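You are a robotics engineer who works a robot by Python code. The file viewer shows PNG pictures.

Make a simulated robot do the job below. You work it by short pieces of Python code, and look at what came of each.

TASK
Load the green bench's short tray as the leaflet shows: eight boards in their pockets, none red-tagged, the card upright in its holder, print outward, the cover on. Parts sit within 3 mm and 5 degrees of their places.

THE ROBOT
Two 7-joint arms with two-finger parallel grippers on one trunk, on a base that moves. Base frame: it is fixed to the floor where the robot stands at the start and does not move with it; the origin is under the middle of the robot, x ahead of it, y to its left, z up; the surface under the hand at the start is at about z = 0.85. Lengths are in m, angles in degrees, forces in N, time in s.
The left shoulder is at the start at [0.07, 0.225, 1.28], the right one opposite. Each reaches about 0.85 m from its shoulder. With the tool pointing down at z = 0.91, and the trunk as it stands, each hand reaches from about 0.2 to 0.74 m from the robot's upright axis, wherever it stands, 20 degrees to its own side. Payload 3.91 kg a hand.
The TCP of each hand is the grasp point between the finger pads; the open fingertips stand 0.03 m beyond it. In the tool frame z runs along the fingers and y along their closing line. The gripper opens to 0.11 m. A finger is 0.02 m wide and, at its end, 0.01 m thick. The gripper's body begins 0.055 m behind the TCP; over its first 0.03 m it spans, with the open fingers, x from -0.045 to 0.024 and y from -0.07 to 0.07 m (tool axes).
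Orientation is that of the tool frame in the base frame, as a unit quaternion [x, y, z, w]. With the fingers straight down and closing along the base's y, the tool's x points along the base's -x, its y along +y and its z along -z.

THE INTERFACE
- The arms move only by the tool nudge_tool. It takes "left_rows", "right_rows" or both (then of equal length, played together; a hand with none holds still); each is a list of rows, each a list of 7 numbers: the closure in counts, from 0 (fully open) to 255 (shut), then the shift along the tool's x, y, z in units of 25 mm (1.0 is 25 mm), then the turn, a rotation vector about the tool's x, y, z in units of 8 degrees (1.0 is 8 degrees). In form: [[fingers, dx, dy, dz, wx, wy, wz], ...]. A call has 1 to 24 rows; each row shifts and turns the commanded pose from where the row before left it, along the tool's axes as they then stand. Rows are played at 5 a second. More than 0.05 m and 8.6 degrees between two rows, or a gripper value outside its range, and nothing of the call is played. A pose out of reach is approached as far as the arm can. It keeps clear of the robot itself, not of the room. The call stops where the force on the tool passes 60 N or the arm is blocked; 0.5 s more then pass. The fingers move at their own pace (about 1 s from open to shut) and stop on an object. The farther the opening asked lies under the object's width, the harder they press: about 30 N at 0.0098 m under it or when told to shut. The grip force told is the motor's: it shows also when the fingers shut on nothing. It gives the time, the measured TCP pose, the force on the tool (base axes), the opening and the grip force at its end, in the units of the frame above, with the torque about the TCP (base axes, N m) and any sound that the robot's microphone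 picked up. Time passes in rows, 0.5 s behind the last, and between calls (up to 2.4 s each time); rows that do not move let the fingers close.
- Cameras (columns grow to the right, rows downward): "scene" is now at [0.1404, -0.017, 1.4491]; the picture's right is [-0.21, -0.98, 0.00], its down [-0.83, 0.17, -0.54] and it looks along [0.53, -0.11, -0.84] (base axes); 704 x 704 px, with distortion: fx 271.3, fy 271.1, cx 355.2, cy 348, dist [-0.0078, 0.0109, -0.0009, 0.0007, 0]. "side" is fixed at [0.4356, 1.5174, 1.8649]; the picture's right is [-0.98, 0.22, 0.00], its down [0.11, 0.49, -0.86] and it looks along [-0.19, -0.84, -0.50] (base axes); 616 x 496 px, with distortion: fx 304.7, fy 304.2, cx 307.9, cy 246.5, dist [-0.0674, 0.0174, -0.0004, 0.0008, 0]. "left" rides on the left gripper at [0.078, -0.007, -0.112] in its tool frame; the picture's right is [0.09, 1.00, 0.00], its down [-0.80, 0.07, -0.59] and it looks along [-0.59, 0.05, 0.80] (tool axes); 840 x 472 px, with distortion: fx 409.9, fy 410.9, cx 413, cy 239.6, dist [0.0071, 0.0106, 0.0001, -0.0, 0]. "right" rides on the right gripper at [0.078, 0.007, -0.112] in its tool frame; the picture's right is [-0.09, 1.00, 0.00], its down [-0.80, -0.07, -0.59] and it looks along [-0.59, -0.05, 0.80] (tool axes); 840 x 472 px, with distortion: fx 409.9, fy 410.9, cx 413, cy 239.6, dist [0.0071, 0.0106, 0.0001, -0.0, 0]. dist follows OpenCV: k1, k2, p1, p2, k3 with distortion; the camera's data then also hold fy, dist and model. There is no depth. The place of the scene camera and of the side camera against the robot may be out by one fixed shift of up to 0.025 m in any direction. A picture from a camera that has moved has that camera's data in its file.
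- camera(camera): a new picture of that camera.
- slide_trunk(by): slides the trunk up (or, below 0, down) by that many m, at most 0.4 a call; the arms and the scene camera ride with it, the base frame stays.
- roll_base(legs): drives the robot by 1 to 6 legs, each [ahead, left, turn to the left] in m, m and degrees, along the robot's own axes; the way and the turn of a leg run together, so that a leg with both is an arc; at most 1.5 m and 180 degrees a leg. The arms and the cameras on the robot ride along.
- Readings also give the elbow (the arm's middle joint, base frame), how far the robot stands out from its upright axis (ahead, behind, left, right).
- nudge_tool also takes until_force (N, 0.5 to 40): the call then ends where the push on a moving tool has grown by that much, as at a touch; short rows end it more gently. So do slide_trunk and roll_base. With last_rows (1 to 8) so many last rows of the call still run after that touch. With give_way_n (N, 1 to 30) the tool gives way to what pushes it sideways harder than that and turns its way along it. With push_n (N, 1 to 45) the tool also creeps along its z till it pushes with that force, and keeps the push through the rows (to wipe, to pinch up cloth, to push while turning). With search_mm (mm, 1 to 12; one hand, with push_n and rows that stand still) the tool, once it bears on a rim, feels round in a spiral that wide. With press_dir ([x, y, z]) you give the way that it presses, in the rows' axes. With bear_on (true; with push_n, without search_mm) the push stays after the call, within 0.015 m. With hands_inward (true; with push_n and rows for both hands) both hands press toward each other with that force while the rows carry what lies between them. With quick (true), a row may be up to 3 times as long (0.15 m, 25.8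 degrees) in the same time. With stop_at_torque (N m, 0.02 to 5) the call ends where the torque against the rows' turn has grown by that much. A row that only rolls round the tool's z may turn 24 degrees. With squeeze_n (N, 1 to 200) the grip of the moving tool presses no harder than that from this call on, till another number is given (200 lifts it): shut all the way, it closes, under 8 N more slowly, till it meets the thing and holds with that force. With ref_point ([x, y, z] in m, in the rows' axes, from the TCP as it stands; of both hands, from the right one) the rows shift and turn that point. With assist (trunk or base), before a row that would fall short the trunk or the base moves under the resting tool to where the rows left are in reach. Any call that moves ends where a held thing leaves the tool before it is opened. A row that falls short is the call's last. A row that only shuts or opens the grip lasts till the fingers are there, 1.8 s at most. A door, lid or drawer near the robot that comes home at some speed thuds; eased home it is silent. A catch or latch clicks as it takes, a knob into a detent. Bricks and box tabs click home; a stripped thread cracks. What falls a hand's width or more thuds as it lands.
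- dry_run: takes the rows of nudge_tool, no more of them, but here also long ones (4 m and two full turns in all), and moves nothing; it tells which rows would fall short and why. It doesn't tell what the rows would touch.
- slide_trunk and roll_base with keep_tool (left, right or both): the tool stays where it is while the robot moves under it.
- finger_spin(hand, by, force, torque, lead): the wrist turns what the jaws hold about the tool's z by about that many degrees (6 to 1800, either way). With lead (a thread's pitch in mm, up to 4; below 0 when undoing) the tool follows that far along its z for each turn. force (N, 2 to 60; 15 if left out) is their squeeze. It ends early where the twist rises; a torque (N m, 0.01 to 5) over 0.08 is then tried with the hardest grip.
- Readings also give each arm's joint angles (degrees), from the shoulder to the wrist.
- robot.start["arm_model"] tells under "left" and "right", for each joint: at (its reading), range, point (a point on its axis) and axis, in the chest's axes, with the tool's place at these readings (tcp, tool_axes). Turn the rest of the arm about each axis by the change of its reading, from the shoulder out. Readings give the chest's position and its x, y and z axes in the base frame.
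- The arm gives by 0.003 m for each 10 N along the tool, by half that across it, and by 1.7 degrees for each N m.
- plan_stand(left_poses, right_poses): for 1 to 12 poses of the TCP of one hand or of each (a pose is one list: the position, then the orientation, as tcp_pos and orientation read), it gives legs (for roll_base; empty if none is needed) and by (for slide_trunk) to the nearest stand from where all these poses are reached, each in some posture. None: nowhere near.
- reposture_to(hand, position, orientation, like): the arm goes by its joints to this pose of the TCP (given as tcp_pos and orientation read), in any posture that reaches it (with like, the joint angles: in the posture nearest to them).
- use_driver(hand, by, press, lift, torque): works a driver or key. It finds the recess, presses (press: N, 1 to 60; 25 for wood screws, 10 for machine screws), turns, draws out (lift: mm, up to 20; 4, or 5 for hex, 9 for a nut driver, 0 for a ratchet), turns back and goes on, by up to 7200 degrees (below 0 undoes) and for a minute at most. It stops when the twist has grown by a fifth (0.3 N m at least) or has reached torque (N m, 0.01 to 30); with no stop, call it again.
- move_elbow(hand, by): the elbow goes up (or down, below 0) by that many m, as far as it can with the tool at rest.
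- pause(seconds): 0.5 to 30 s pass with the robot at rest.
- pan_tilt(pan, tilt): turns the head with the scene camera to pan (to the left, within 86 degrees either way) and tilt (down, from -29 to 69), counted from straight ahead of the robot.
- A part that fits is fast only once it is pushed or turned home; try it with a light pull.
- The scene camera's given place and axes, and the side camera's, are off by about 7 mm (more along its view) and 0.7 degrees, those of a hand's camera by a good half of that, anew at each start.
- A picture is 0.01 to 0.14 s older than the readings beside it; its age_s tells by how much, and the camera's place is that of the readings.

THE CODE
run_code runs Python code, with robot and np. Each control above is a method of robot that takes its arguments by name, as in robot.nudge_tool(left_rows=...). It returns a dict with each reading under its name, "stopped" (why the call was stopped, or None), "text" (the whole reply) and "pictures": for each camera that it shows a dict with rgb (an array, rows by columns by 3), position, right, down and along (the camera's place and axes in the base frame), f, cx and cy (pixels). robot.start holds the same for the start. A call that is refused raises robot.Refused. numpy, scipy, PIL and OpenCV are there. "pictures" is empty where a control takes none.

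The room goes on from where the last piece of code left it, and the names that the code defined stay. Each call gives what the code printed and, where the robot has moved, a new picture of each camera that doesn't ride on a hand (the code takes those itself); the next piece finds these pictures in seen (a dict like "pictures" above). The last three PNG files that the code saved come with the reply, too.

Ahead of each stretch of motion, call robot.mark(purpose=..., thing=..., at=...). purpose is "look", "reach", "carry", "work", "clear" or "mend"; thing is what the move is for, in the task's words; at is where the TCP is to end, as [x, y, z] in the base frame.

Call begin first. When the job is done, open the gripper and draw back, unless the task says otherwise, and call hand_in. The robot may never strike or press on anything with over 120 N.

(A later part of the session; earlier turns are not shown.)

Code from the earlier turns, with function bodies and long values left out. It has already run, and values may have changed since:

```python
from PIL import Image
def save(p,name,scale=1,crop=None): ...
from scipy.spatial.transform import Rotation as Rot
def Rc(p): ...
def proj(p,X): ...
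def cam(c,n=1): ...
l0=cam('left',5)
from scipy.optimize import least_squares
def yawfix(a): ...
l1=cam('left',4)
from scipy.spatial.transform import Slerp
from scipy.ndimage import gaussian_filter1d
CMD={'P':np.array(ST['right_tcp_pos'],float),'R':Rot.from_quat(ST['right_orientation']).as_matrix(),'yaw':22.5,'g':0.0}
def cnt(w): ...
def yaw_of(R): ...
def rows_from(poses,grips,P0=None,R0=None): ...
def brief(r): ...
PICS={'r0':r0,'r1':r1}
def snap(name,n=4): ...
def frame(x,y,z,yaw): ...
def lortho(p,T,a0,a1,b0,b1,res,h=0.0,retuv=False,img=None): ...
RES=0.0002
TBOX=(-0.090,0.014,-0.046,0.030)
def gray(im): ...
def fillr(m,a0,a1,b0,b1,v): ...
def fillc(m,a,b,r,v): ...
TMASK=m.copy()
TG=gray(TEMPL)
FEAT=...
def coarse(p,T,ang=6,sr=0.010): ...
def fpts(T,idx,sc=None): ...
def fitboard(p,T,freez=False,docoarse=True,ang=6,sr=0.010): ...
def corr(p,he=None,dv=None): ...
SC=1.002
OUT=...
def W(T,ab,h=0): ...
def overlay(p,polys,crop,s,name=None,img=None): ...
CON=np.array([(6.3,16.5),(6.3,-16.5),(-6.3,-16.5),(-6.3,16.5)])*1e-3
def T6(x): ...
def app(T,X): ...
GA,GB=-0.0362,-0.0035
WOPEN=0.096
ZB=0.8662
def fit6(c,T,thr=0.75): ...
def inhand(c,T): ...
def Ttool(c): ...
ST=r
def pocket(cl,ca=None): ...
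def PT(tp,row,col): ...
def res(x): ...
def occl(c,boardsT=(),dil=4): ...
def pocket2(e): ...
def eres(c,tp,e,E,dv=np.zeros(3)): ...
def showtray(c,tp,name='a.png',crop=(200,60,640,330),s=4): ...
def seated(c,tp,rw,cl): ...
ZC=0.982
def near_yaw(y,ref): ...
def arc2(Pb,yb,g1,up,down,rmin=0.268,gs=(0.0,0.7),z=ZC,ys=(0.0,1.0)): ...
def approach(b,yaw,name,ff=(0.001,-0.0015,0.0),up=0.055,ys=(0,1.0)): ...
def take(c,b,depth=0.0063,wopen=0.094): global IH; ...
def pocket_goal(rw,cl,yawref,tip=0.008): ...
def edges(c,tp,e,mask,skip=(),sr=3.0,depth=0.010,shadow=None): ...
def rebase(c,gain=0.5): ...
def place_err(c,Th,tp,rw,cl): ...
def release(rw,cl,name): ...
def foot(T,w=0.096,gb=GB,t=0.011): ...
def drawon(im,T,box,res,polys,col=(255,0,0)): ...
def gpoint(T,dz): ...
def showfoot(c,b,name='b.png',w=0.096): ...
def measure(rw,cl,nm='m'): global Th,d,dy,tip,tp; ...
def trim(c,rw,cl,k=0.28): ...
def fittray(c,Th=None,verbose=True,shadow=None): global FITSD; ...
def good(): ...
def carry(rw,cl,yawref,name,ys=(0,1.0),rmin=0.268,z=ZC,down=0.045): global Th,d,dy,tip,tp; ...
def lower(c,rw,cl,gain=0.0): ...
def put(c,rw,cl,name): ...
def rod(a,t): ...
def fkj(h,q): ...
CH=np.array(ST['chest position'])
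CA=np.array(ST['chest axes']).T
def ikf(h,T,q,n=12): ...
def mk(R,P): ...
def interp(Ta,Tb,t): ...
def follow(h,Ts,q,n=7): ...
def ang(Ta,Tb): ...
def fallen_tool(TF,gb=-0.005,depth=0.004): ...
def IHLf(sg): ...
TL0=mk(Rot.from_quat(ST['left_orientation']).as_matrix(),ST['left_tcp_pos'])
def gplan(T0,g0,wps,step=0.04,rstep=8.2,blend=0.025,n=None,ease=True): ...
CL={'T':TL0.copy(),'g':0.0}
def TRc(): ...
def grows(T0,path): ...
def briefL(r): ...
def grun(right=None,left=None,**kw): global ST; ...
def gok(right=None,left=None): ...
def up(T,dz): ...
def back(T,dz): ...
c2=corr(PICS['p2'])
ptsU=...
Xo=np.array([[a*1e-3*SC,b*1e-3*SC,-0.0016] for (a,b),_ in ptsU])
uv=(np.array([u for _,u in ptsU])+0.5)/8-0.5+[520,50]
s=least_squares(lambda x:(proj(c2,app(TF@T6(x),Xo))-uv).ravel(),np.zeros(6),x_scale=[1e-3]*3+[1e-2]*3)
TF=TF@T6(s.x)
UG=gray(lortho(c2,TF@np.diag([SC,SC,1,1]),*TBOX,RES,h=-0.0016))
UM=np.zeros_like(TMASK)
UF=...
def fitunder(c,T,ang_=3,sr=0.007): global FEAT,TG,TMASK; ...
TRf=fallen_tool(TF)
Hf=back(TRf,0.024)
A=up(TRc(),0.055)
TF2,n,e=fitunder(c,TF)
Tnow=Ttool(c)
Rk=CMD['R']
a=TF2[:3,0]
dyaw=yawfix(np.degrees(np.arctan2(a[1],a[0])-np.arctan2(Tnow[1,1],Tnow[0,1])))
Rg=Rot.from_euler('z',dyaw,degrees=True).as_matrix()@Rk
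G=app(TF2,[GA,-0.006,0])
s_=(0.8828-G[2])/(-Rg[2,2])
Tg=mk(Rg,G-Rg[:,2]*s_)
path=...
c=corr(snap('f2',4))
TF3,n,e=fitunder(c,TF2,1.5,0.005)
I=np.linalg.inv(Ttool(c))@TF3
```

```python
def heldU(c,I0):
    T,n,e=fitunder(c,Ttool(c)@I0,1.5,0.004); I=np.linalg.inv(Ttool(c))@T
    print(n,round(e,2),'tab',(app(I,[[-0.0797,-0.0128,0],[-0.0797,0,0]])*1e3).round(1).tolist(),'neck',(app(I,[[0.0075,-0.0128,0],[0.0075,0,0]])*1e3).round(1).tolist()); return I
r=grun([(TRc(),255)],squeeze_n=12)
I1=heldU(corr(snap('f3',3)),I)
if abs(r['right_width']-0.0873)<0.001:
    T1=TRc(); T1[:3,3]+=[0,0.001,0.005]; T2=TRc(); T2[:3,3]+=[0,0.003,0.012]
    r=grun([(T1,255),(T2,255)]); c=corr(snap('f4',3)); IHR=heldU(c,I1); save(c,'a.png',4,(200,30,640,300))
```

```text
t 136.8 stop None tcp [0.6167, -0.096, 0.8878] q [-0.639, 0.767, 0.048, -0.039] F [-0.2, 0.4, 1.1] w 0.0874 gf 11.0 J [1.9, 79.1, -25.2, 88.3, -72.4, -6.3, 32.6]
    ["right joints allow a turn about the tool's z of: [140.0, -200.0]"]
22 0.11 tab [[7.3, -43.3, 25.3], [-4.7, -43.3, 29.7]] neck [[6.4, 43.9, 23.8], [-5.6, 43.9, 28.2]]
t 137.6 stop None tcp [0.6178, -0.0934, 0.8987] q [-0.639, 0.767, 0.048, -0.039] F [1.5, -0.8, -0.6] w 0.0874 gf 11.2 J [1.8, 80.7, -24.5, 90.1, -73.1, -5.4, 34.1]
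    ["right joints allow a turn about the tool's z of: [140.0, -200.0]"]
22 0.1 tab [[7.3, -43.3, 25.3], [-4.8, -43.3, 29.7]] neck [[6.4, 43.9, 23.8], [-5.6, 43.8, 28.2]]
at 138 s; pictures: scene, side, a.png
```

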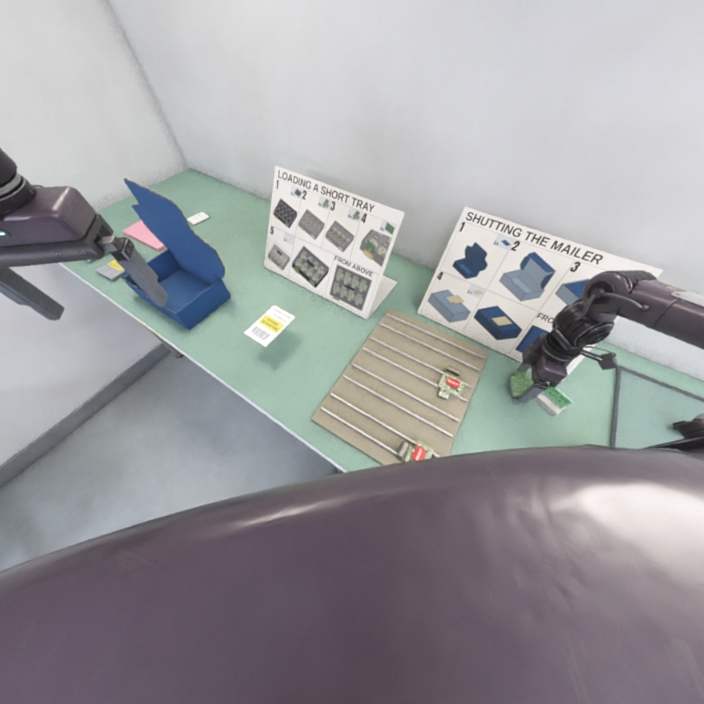

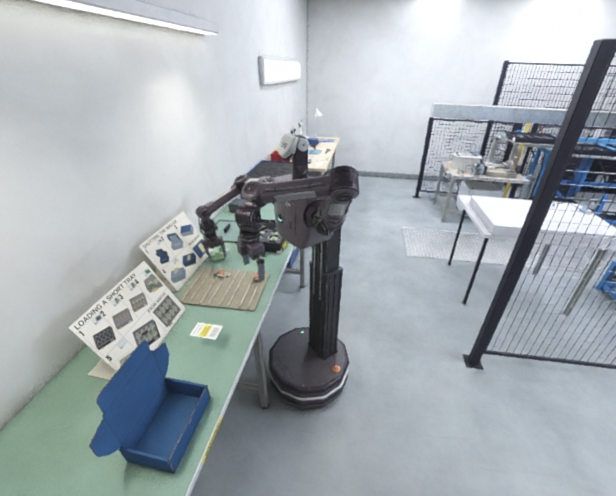

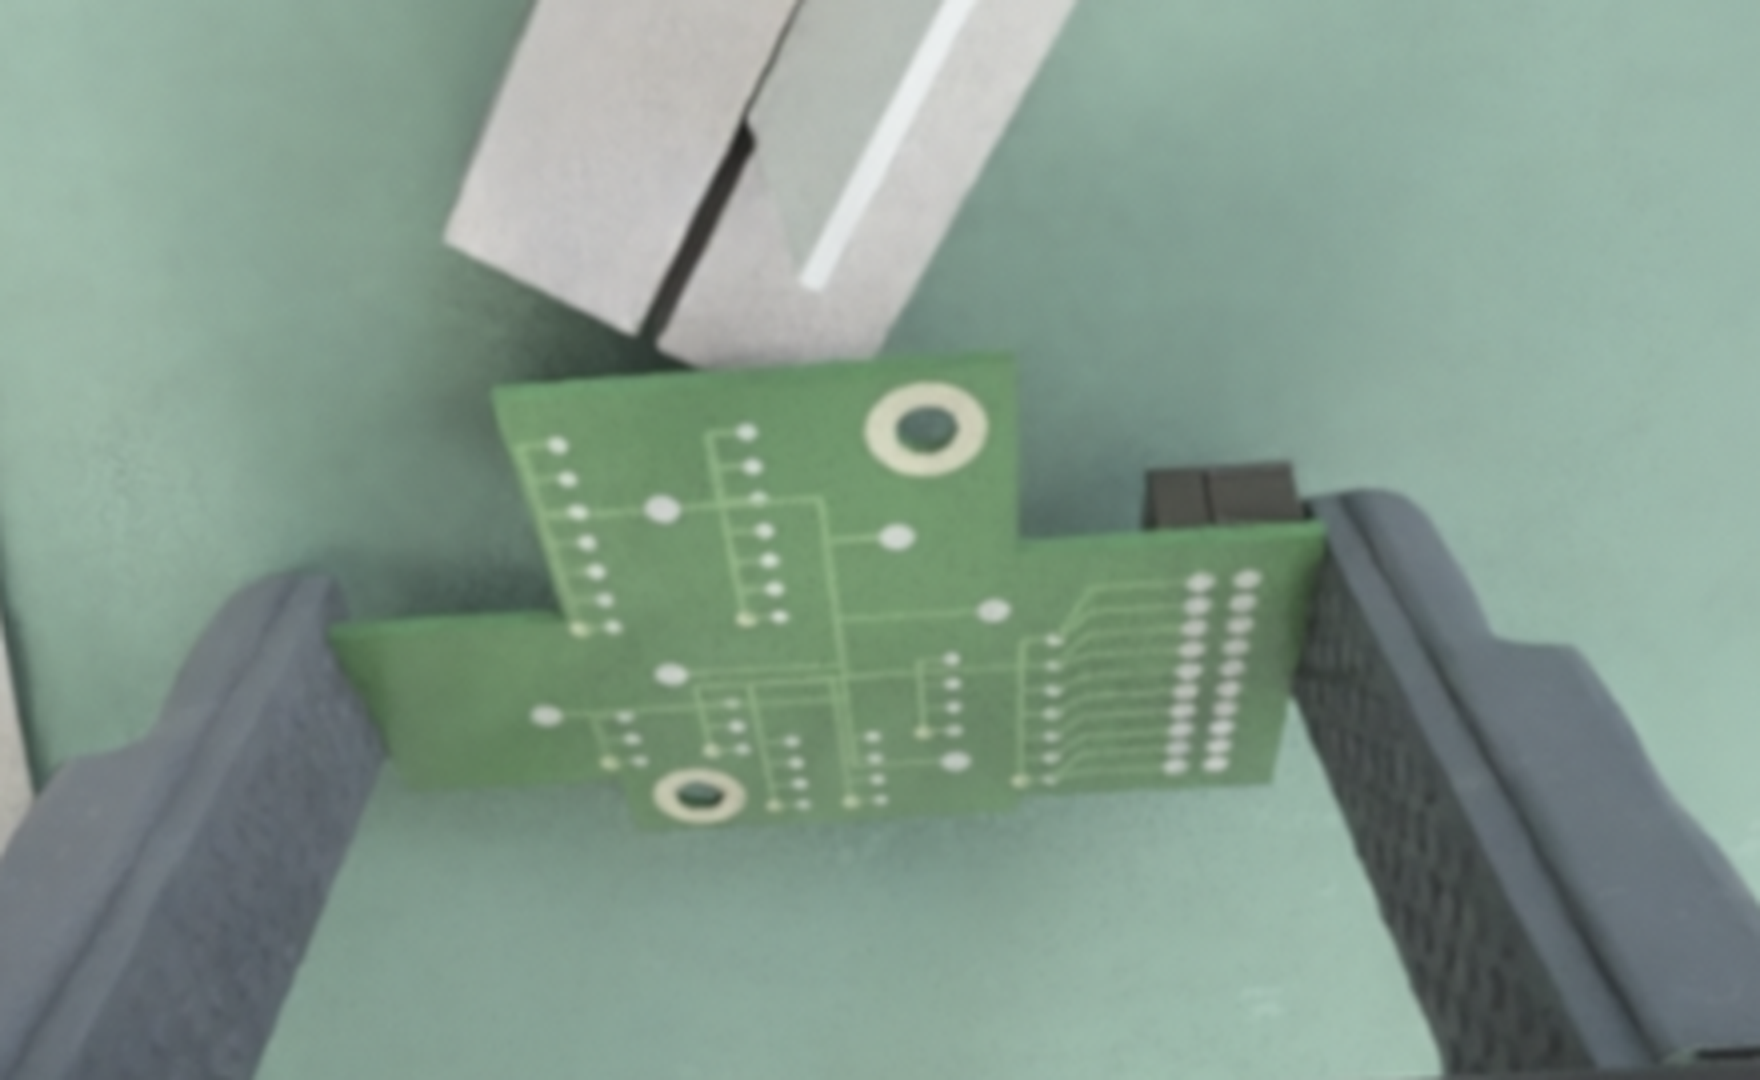

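```python
save(np.hstack([np.array(Image.fromarray(l1['rgb']).crop(b).resize((800,900),Image.LANCZOS)) for b in ((220,130,300,220),(540,155,620,245))]),'a.png')
def TBh(px,py,pz,az,el,sp):
    n=np.array([np.cos(np.radians(az))*np.cos(np.radians(el)),np.sin(np.radians(az))*np.cos(np.radians(el)),np.sin(np.radians(el))])
    e1=np.cross(n,[0,0,1]); e1/=np.linalg.norm(e1); e2=np.cross(n,e1); a=e1*np.cos(np.radians(sp))+e2*np.sin(np.radians(sp)); RB=np.c_[a,np.cross(n,a),n]
    return mk(RB,np.array([px,py,pz])-RB@[GA,-0.006,0])
TPUT=frame(0.541,0.304,ZB,-20)
def rpath(TB,n=None):
    TR_=TB@np.linalg.inv(IHR); T0=TRc(); A=T0.copy(); A[:3,3]+=[-0.004,0.02,0.05]
    M=interp(T0,TR_,0.35); M[:3,3]=[0.585,0.06,1.02]
    return gplan(T0,255,[(A,255),(M,255),(TR_,255)],step=0.032,rstep=7,blend=0.04,n=n)
for cfg in ((0.52,0.35,1.08,100,0,240),(0.54,0.33,1.06,90,0,255)):
    TB=TBh(*cfg); print(cfg); gok(rpath(TB))
    for sg in (1,-1):
        TL_=TB@np.linalg.inv(IHLf(sg)); TLp=TPUT@np.linalg.inv(IHLf(sg))
        p1_=gplan(CL['T'],0,[(back(TL_,0.045),80)]); print('left',sg); gok(None,p1_)
```

```text
(0.52, 0.35, 1.08, 100, 0, 240)
19 rows: every row is in reach
left 1
14 rows: left hand would fall short: row 7, 8, 9, 10, 11, 12, 13, 14 (row 7: joint 1, 7 at its end (1 is at the shoulder); short by 0.008 m and 3.0 degrees; another posture of the arm reaches the last pose; with assist the robot looks for a place from which the rows are in reach)
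left -1
20 rows: left hand would fall short: row 17, 18, 19, 20 (row 17: joint 1, 2 at its end (1 is at the shoulder); short by 0.012 m and 6.0 degrees; another posture of the arm reaches the last pose; with assist the robot looks for a place from which the rows are in reach)
(0.54, 0.33, 1.06, 90, 0, 255)
20 rows: every row is in reach
left 1
14 rows: left hand would fall short: row 7, 8, 9, 10, 11, 12, 13, 14 (row 7: joint 1, 7 at its end (1 is at the shoulder); short by 0.01 m and 3.0 degrees; another posture of the arm reaches the last pose; with assist the robot looks for a place from which the rows are in reach)
left -1
19 rows: left hand would fall short: row 15, 16, 17, 18, 19 (row 15: joint 1, 2 at its end (1 is at the shoulder); short by 0.013 m and 6.0 degrees; another posture of the arm reaches the last pose; with assist the robot looks for a place from which the rows are in reach)
at 138 s; pictures: scene, side, a.png
```

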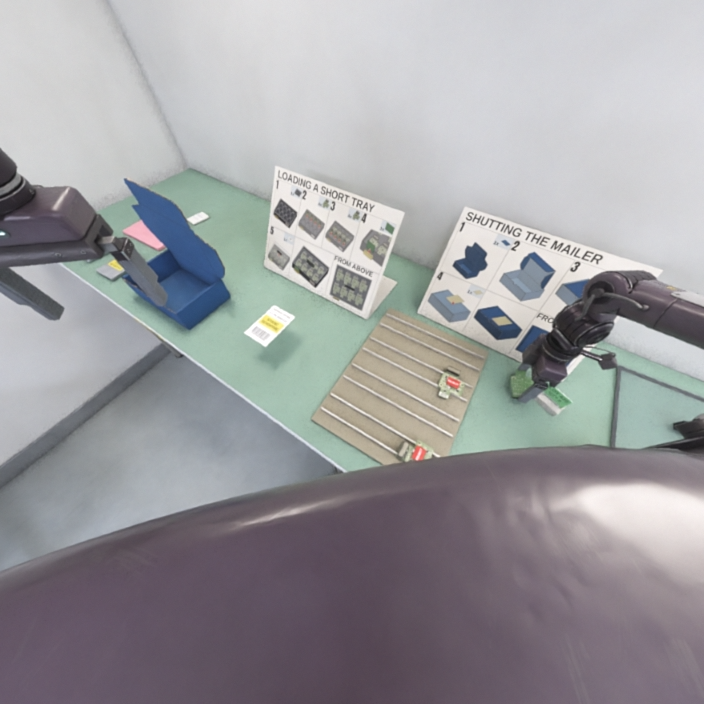

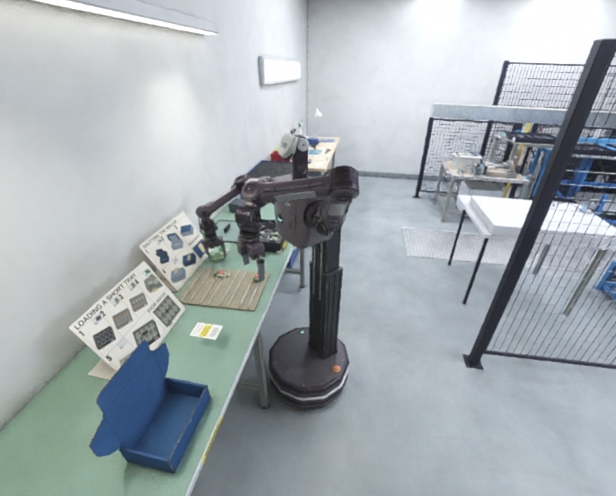

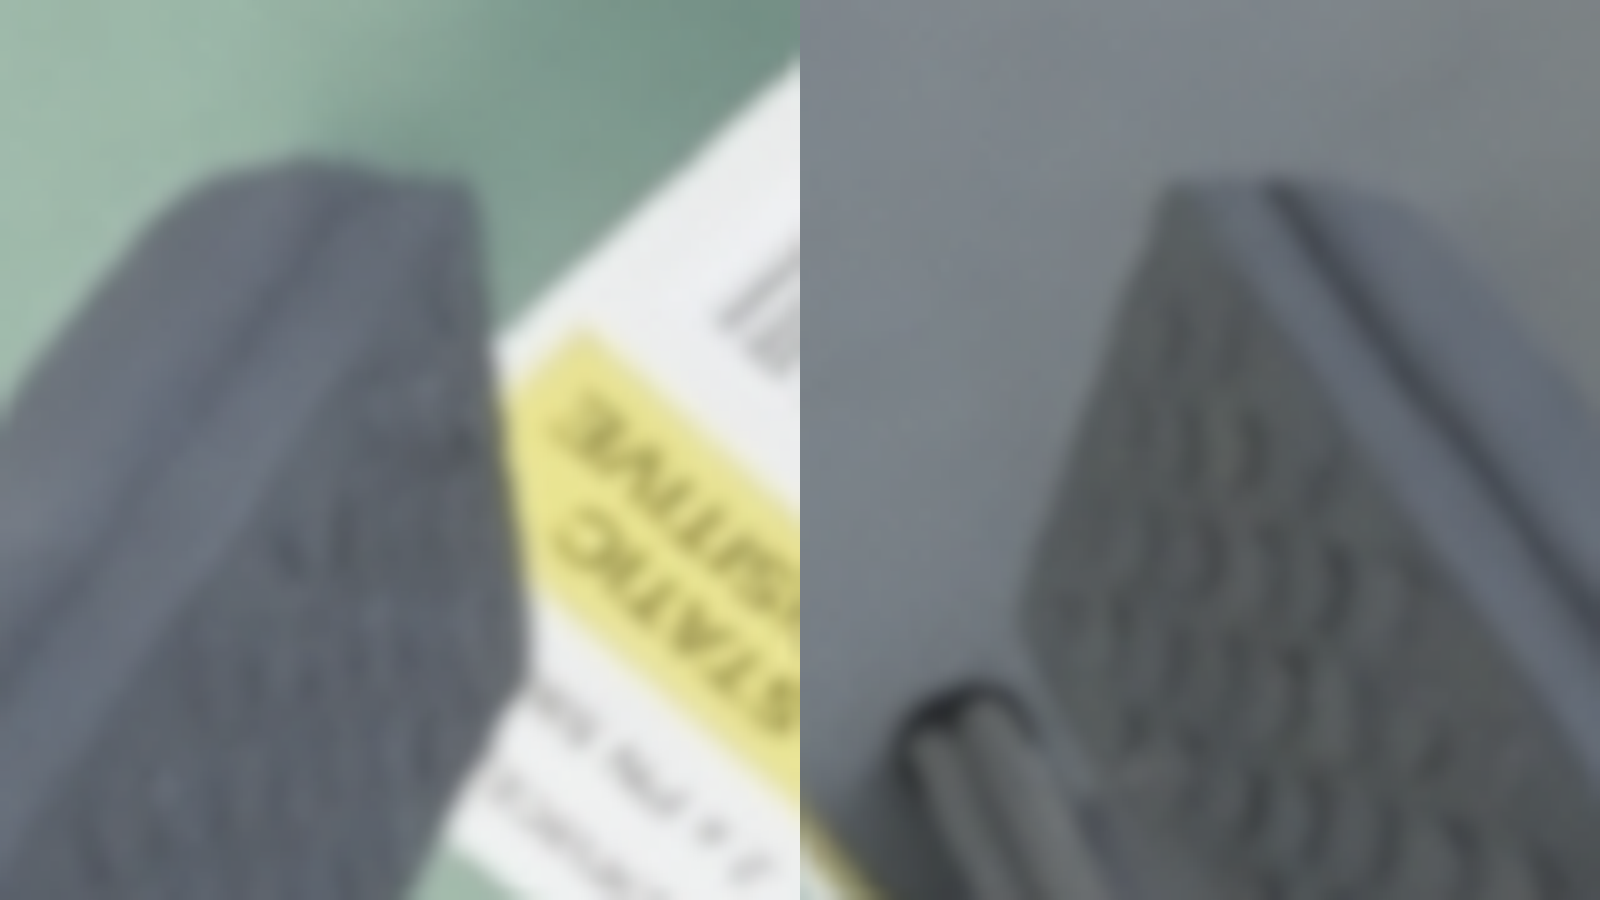

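```python
CNL=np.array([0.078,-0.007,-0.112])
RNL=Rot.from_matrix([Rc(l0)@Rot.from_quat([0,1,0,0]).as_matrix(),Rc(l1)@Rot.from_quat([-0.195,0.981,-0.001,0.0]).as_matrix()]).mean().as_matrix()
HEL=np.zeros(6)
def corrL(p,he=None,dv=np.zeros(3)):
    he=HEL if he is None else he; Rt=Rc(p).T@RNL; P=p['position']-Rt@CNL+dv/1e3
    q=dict(p); q['position']=P+Rt@(CNL+he[:3]/1e3); q['right'],q['down'],q['along']=RNL@Rot.from_rotvec(np.radians(he[3:])).as_matrix().T@Rt.T; q['P']=P; q['Rt']=Rt; return q
def toolcamL(he):
    q={k:l0[k] for k in ('f','fy','cx','cy','dist')}; q['position']=CNL+he[:3]/1e3; q['right'],q['down'],q['along']=RNL@Rot.from_rotvec(np.radians(he[3:])).as_matrix().T; return q
KB=dict(B1=frame(0.4667,0.2415,ZB,-18.25),B2=frame(0.5378,0.3048,ZB,-19.2),B3=frame(0.5127,0.182,ZB,46.9),B4=frame(0.643,0.281,ZB,-19.7),B5=frame(0.579,0.1788,ZB,159.3),B6=frame(0.783,0.230,ZB,-19.5),B7=frame(0.7538,0.1563,ZB,-22.4))
ob=[]
for j,(p,bs_) in enumerate(((l0,list(KB)),(l1,['B4','B6']))):
    for b in bs_:
        try: T,F,e=fitboard(corrL(p),KB[b],ang=3,sr=0.012)
        except Exception as ex: continue
        if T is not None and len(F)>=7: ob.append((j,p,b,F)); print(j,b,len(F),((T[:3,3]-KB[b][:3,3])*1e3).round(1))
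TIPL=[(-0.0556,1,(266.9,147.6)),(0.0556,1,(576.3,172.6)),(-0.0549,-1,(272.7,196.5)),(0.0549,-1,(561.2,218.0))]
def res(x):
    o=[((proj(corrL(p,x[:6],x[6+3*j:9+3*j]),fpts(KB[b],[f[0] for f in F]))-np.array([f[1] for f in F]))/1.0).ravel() for j,p,b,F in ob]
    o+=[(proj(toolcamL(x[:6]),np.array([sg*0.00945,y,0.03]))-uv)/(0.7 if sg>0 else 2) for y,sg,uv in TIPL]
    return np.r_[np.concatenate(o),x[6:]/1.0,x[:3]/5,x[3:6]/0.4]
s=least_squares(res,np.zeros(12),loss='soft_l1'); HEL=s.x[:6].copy(); print(s.x.round(2),np.sqrt(np.diag(np.linalg.inv(s.jac.T@s.jac)))[:6].round(2),s.fun[-20:-12].round(1))
TB=TBh(0.52,0.35,1.08,100,0,240); SG=-1; TLh=TB@np.linalg.inv(IHLf(SG)); TLpre=back(TLh,0.045); TLp=TPUT@np.linalg.inv(IHLf(SG))
qL,e,mg,_=ikf('left',TLpre,[63,47,-97,98,-3,49,25],30); print(qL.round(0),e,mg,TLpre[:3,3])
qL0=np.array(ST['left_joint angles'])
for t in np.linspace(0,1,9):
    P,R,J,Pp=fkj('left',qL0*(1-t)+qL*t); print((CA@P+CH).round(2),(CA@Pp[3]+CH).round(2),(CA@R[:,2]).round(2))
```

```text
0 B1 18 [-3.3  2.6  0. ]
0 B2 18 [-2.3  3.6  0. ]
0 B3 18 [-2.6  0.5  0. ]
0 B4 16 [-0.6  2.4  0. ]
0 B5 17 [0.6 1.  0. ]
0 B6 16 [2.2 2.2 0. ]
0 B7 18 [2. 1. 0.]
1 B4 14 [ 0.  -6.1  0. ]
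1 B6 10 [ 2.7 -6.3  0. ]
[-4.69 -3.32  7.46 -0.22 -0.    0.    0.1  -0.24 -0.32 -0.17  0.27 -0.16] [0.35 0.35 0.45 0.09 0.09 0.05] [-0.4  0.5  0.4  0.   1.  -0.7 -1.  -1. ]
[ 58.  51. -89.  97. -12.  55.  20.] 2.110586380183433e-05 47.05058661569463 [0.50562012 0.41651345 1.07872321]
[0.41 0.61 1.26] [0.12 0.67 1.55] [ 0.  0. -1.]
[0.4  0.67 1.26] [0.06 0.7  1.52] [ 0.15 -0.19 -0.97]
[0.4  0.7  1.24] [0.02 0.72 1.48] [ 0.31 -0.37 -0.88]
[0.4  0.71 1.21] [-0.    0.74  1.42] [ 0.44 -0.53 -0.73]
[0.42 0.7  1.17] [-0.    0.75  1.36] [ 0.52 -0.66 -0.54]
[0.45 0.65 1.13] [0.02 0.76 1.31] [ 0.53 -0.78 -0.34]
[0.48 0.58 1.11] [0.06 0.76 1.26] [ 0.47 -0.87 -0.17]
[0.5  0.5  1.09] [0.11 0.75 1.23] [ 0.34 -0.94 -0.05]
[0.51 0.42 1.08] [0.18 0.74 1.23] [ 0.17 -0.98 -0.  ]
at 138 s; pictures: none, as the robot has not moved
```

```python
import inspect
s=cam('scene',2); save(s,'a.png',scale=1.6)
s2=cam('side',2); save(s2,'b.png',scale=1.6)
```

```text
at 138 s; pictures: a.png, b.png
```

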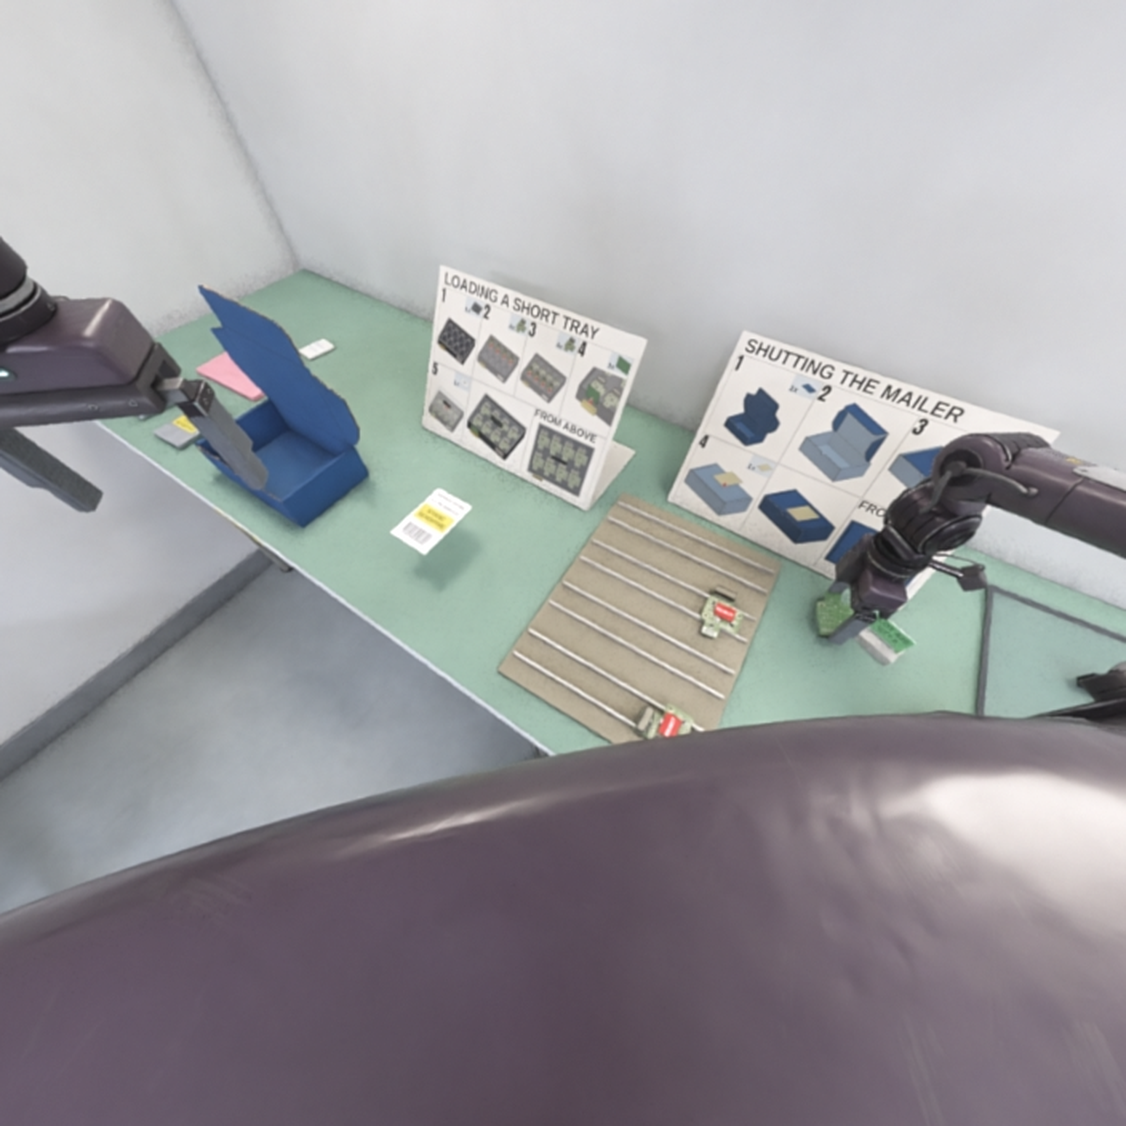

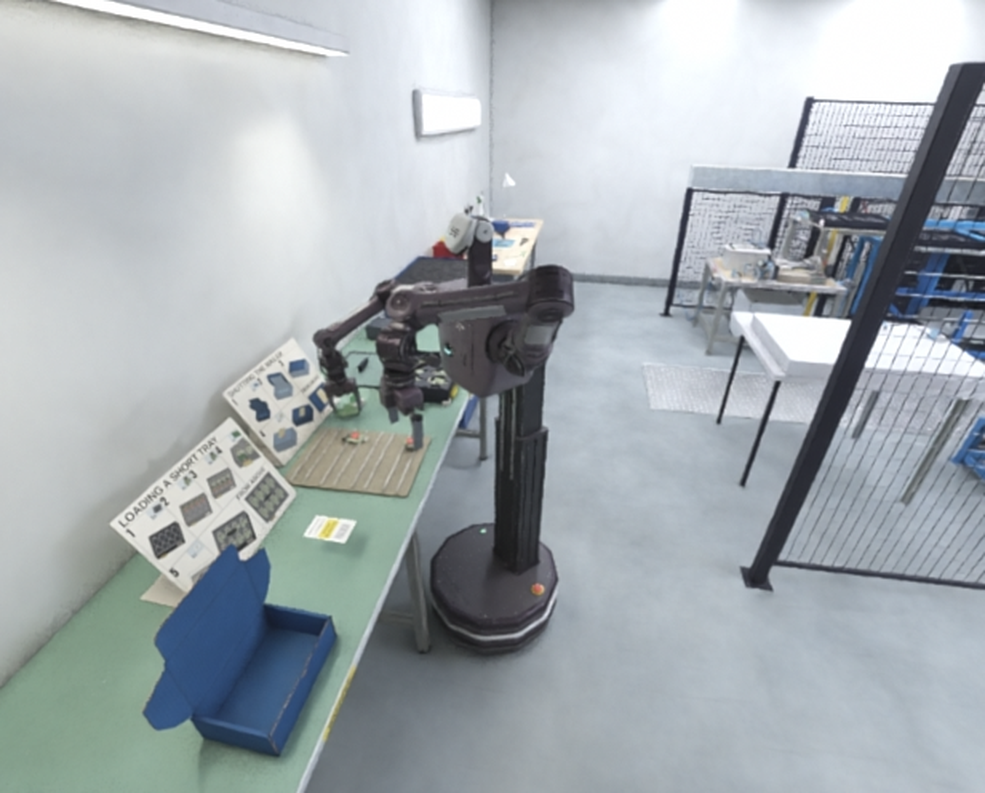

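```python
np.set_printoptions(suppress=True,precision=4,linewidth=160)
print('GA,GB',GA,GB,'WOPEN',WOPEN)
print('IHR\n',IHR); print('TB\n',TB); print('TLh\n',TLh); print('TLpre\n',TLpre); print('TLp\n',TLp); print('TRh\n',TB@np.linalg.inv(IHR))
print('qL' in globals() and qL)
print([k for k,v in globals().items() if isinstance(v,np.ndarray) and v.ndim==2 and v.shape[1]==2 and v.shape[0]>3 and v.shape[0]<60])
print(robot.dry_run(left_rows=rows_from([(TLpre[:3,3],TLpre[:3,:3])],[0],CL['T'][:3,3].copy(),CL['T'][:3,:3].copy()))['text'] if False else '')
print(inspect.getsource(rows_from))
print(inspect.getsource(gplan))
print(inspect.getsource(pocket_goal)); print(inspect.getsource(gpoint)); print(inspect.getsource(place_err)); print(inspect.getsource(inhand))
```

```text
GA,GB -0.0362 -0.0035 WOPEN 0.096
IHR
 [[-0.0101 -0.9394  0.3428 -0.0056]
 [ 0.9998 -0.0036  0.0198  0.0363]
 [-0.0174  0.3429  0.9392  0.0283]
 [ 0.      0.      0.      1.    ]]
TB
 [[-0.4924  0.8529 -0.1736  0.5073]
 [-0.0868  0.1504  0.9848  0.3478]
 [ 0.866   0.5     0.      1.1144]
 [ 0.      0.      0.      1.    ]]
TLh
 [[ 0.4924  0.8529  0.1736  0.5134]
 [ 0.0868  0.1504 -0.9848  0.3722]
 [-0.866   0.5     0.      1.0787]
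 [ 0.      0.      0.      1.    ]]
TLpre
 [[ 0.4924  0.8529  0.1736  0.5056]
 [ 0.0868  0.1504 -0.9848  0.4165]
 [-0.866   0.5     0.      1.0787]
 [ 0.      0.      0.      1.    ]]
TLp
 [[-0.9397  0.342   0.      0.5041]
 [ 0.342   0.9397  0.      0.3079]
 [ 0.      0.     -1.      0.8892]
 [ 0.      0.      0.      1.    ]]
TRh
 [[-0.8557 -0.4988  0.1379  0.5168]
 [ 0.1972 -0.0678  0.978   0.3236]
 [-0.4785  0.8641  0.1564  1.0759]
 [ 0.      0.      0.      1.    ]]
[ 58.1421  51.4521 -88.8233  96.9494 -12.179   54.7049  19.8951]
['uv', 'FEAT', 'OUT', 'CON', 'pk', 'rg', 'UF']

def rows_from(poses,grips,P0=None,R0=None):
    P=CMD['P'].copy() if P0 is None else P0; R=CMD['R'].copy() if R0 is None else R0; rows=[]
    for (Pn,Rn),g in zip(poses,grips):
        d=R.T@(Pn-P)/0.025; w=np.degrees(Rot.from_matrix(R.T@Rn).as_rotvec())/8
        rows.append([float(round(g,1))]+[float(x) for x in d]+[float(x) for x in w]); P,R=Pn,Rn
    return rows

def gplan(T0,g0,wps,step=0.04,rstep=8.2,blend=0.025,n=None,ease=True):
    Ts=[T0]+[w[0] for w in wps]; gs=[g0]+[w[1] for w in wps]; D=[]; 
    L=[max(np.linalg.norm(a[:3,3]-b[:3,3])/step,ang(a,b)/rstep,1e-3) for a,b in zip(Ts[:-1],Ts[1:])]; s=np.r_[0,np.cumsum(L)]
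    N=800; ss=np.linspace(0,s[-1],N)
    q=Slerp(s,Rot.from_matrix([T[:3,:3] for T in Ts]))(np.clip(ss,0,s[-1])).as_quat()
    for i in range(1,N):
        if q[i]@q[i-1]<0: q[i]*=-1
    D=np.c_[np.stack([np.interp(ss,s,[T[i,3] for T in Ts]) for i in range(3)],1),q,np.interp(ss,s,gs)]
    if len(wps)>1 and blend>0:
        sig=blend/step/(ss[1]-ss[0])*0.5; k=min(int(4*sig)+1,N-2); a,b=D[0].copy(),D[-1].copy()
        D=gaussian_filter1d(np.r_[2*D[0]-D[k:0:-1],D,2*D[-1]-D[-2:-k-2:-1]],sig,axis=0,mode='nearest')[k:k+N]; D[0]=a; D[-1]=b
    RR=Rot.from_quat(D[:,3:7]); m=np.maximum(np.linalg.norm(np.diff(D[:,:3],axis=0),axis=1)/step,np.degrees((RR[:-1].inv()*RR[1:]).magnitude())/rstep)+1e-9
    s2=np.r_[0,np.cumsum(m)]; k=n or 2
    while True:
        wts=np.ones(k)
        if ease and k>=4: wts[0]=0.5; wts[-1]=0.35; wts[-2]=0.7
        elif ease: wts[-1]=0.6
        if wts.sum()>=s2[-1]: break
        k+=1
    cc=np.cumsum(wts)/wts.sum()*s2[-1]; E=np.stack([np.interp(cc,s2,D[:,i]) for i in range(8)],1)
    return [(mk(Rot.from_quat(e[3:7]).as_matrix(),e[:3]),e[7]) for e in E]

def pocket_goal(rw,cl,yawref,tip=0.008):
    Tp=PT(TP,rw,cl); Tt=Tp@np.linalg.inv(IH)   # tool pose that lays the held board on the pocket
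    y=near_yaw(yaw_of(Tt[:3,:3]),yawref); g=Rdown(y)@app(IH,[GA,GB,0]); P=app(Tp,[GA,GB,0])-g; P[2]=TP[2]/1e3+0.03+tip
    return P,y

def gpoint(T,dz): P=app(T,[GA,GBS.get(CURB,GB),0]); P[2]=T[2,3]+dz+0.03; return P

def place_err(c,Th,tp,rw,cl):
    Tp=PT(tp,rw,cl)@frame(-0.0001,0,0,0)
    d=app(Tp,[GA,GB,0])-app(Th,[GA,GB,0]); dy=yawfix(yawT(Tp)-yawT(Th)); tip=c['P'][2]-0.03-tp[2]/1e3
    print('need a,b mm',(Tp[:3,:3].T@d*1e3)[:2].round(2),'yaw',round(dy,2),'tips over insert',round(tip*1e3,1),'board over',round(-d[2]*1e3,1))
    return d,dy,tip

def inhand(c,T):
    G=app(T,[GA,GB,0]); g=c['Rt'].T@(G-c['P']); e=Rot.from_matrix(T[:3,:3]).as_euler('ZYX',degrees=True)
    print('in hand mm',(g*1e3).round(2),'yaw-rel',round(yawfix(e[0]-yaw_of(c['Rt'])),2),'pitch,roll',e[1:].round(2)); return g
at 138 s; pictures: none, as the robot has not moved
```

```python
robot.mark(purpose='mend',thing='fallen board',at=[float(x) for x in TLpre[:3,3]])
r=robot.reposture_to(hand='left',position=[float(x) for x in TLpre[:3,3]],orientation=[float(x) for x in Rot.from_matrix(TLpre[:3,:3]).as_quat()],like=[float(x) for x in qL])
ST=r; CL['T']=TLpre.copy(); brief(r); briefL(r)
c=corr(snap('h0',3)); I=heldU(c,IHR)
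pr=rpath(TB); print(len(pr)); gok(pr)
save(cam('left',2),'a.png',1.5)
```

```text
t 142.5 stop None tcp [0.618, -0.0933, 0.8985] q [-0.639, 0.767, 0.048, -0.039] F [0.6, 0.1, -0.7] w 0.0874 gf 11.6 J [1.7, 80.5, -24.5, 90.0, -73.0, -5.5, 34.0]
   L tcp [0.5046, 0.4168, 1.0797] q [0.579, 0.406, -0.298, 0.641] F [-0.3, 0.0, -0.1] w 0.1098 gf 0.1 J [58.4, 52.3, -89.1, 98.6, -11.8, 53.9, 19.9]
22 0.09 tab [[7.3, -43.3, 25.3], [-4.8, -43.3, 29.7]] neck [[6.4, 43.9, 23.8], [-5.6, 43.8, 28.2]]
19
19 rows: every row is in reach
at 143 s; pictures: scene, side, a.png
```

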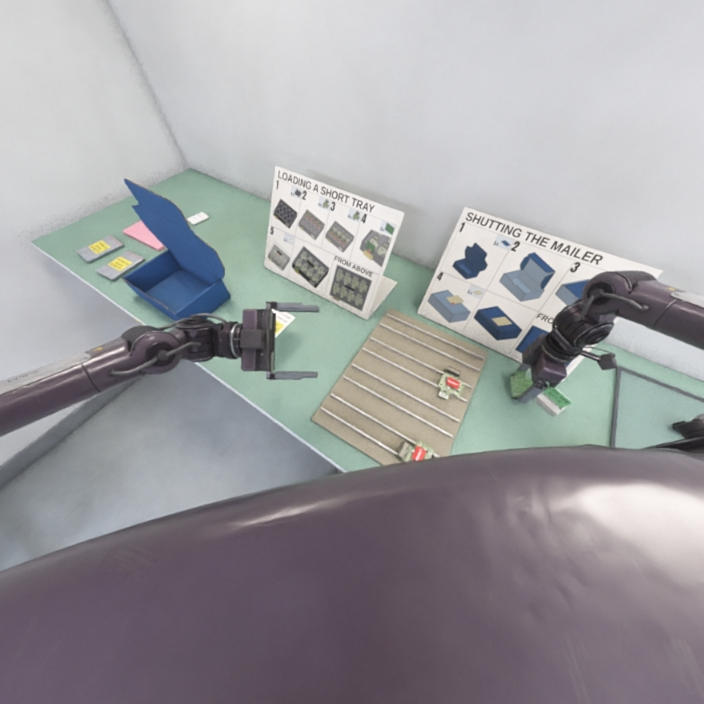

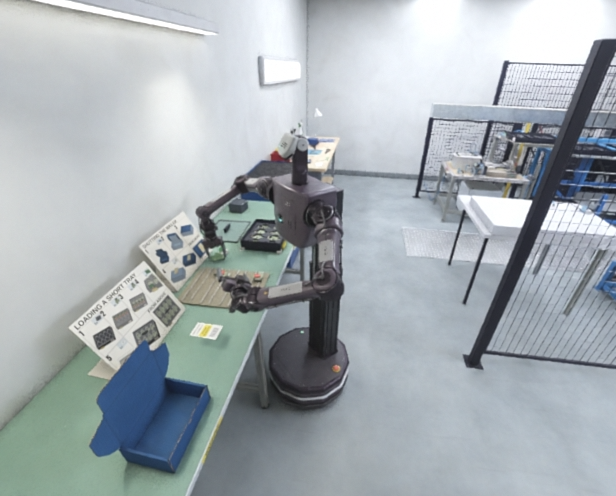

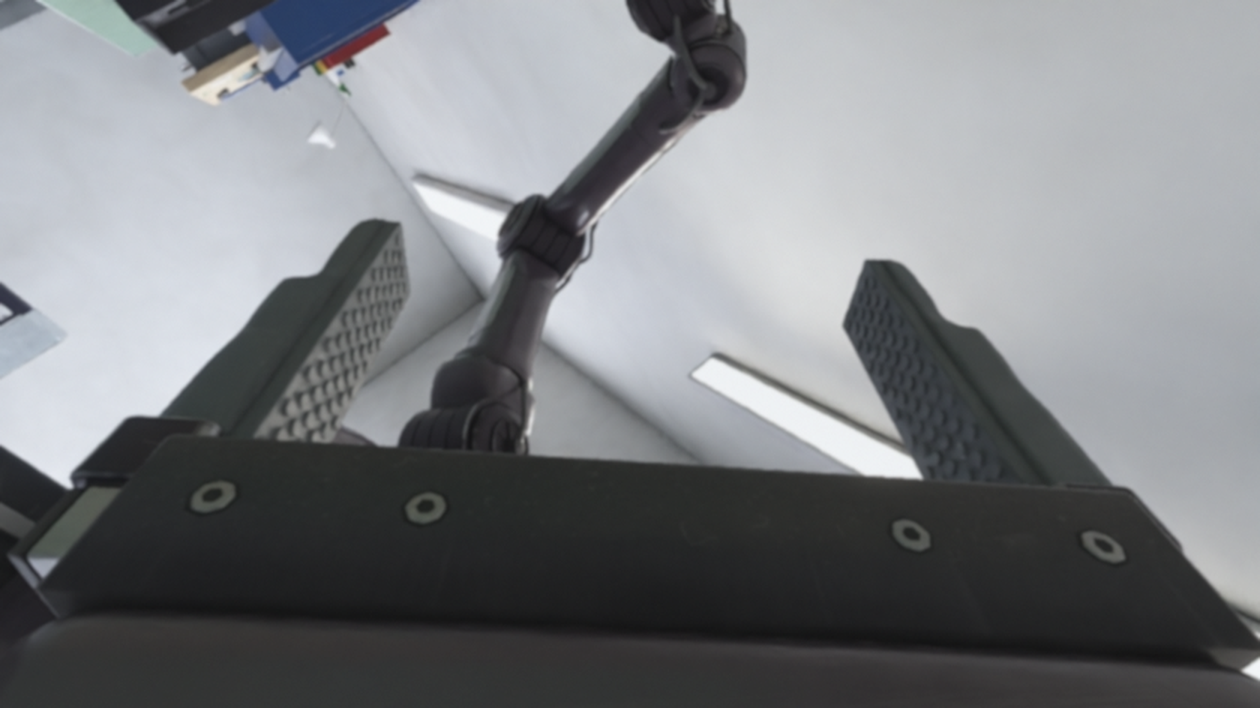

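```python
TRh=TB@np.linalg.inv(IHR)
robot.mark(purpose='mend',thing='fallen board',at=[float(x) for x in TRh[:3,3]])
n=len(pr); pl=[(CL['T'].copy(),cnt(0.075)*min(1,(i+1)/10)) for i in range(n)]
r=grun(pr,pl)
c=corr(snap('h1',3)); I=heldU(c,IHR)
cl_=corrL(cam('left',4)); PICS['hl1']=cl_
Tb0=Ttool(c)@I
overlay(cl_,[(W(Tb0,OUT),(255,0,0))],(150,0,690,330),3,'a.png')
save(c,'b.png',1.5)
```

```text
t 146.9 stop None tcp [0.5154, 0.3227, 1.0759] q [-0.12, 0.637, 0.722, 0.242] F [0.6, 0.4, -0.3] w 0.0874 gf 11.1 J [4.3, 64.7, -56.8, 120.6, 18.8, 27.1, 102.3]
    ["left joints allow a turn about the tool's z of: [230.0, -180.0]", "right joints allow a turn about the tool's z of: [70.0, -280.0]"]
   L tcp [0.5052, 0.4167, 1.079] q [0.579, 0.406, -0.3, 0.641] F [-0.7, -0.8, 0.2] w 0.0746 gf 0.0 J [58.3, 52.2, -89.0, 98.4, -11.9, 54.0, 20.0]
22 0.08 tab [[7.2, -43.3, 25.3], [-4.8, -43.3, 29.7]] neck [[6.4, 43.9, 23.9], [-5.7, 43.8, 28.3]]
at 147 s; pictures: scene, side, a.png, b.png
```

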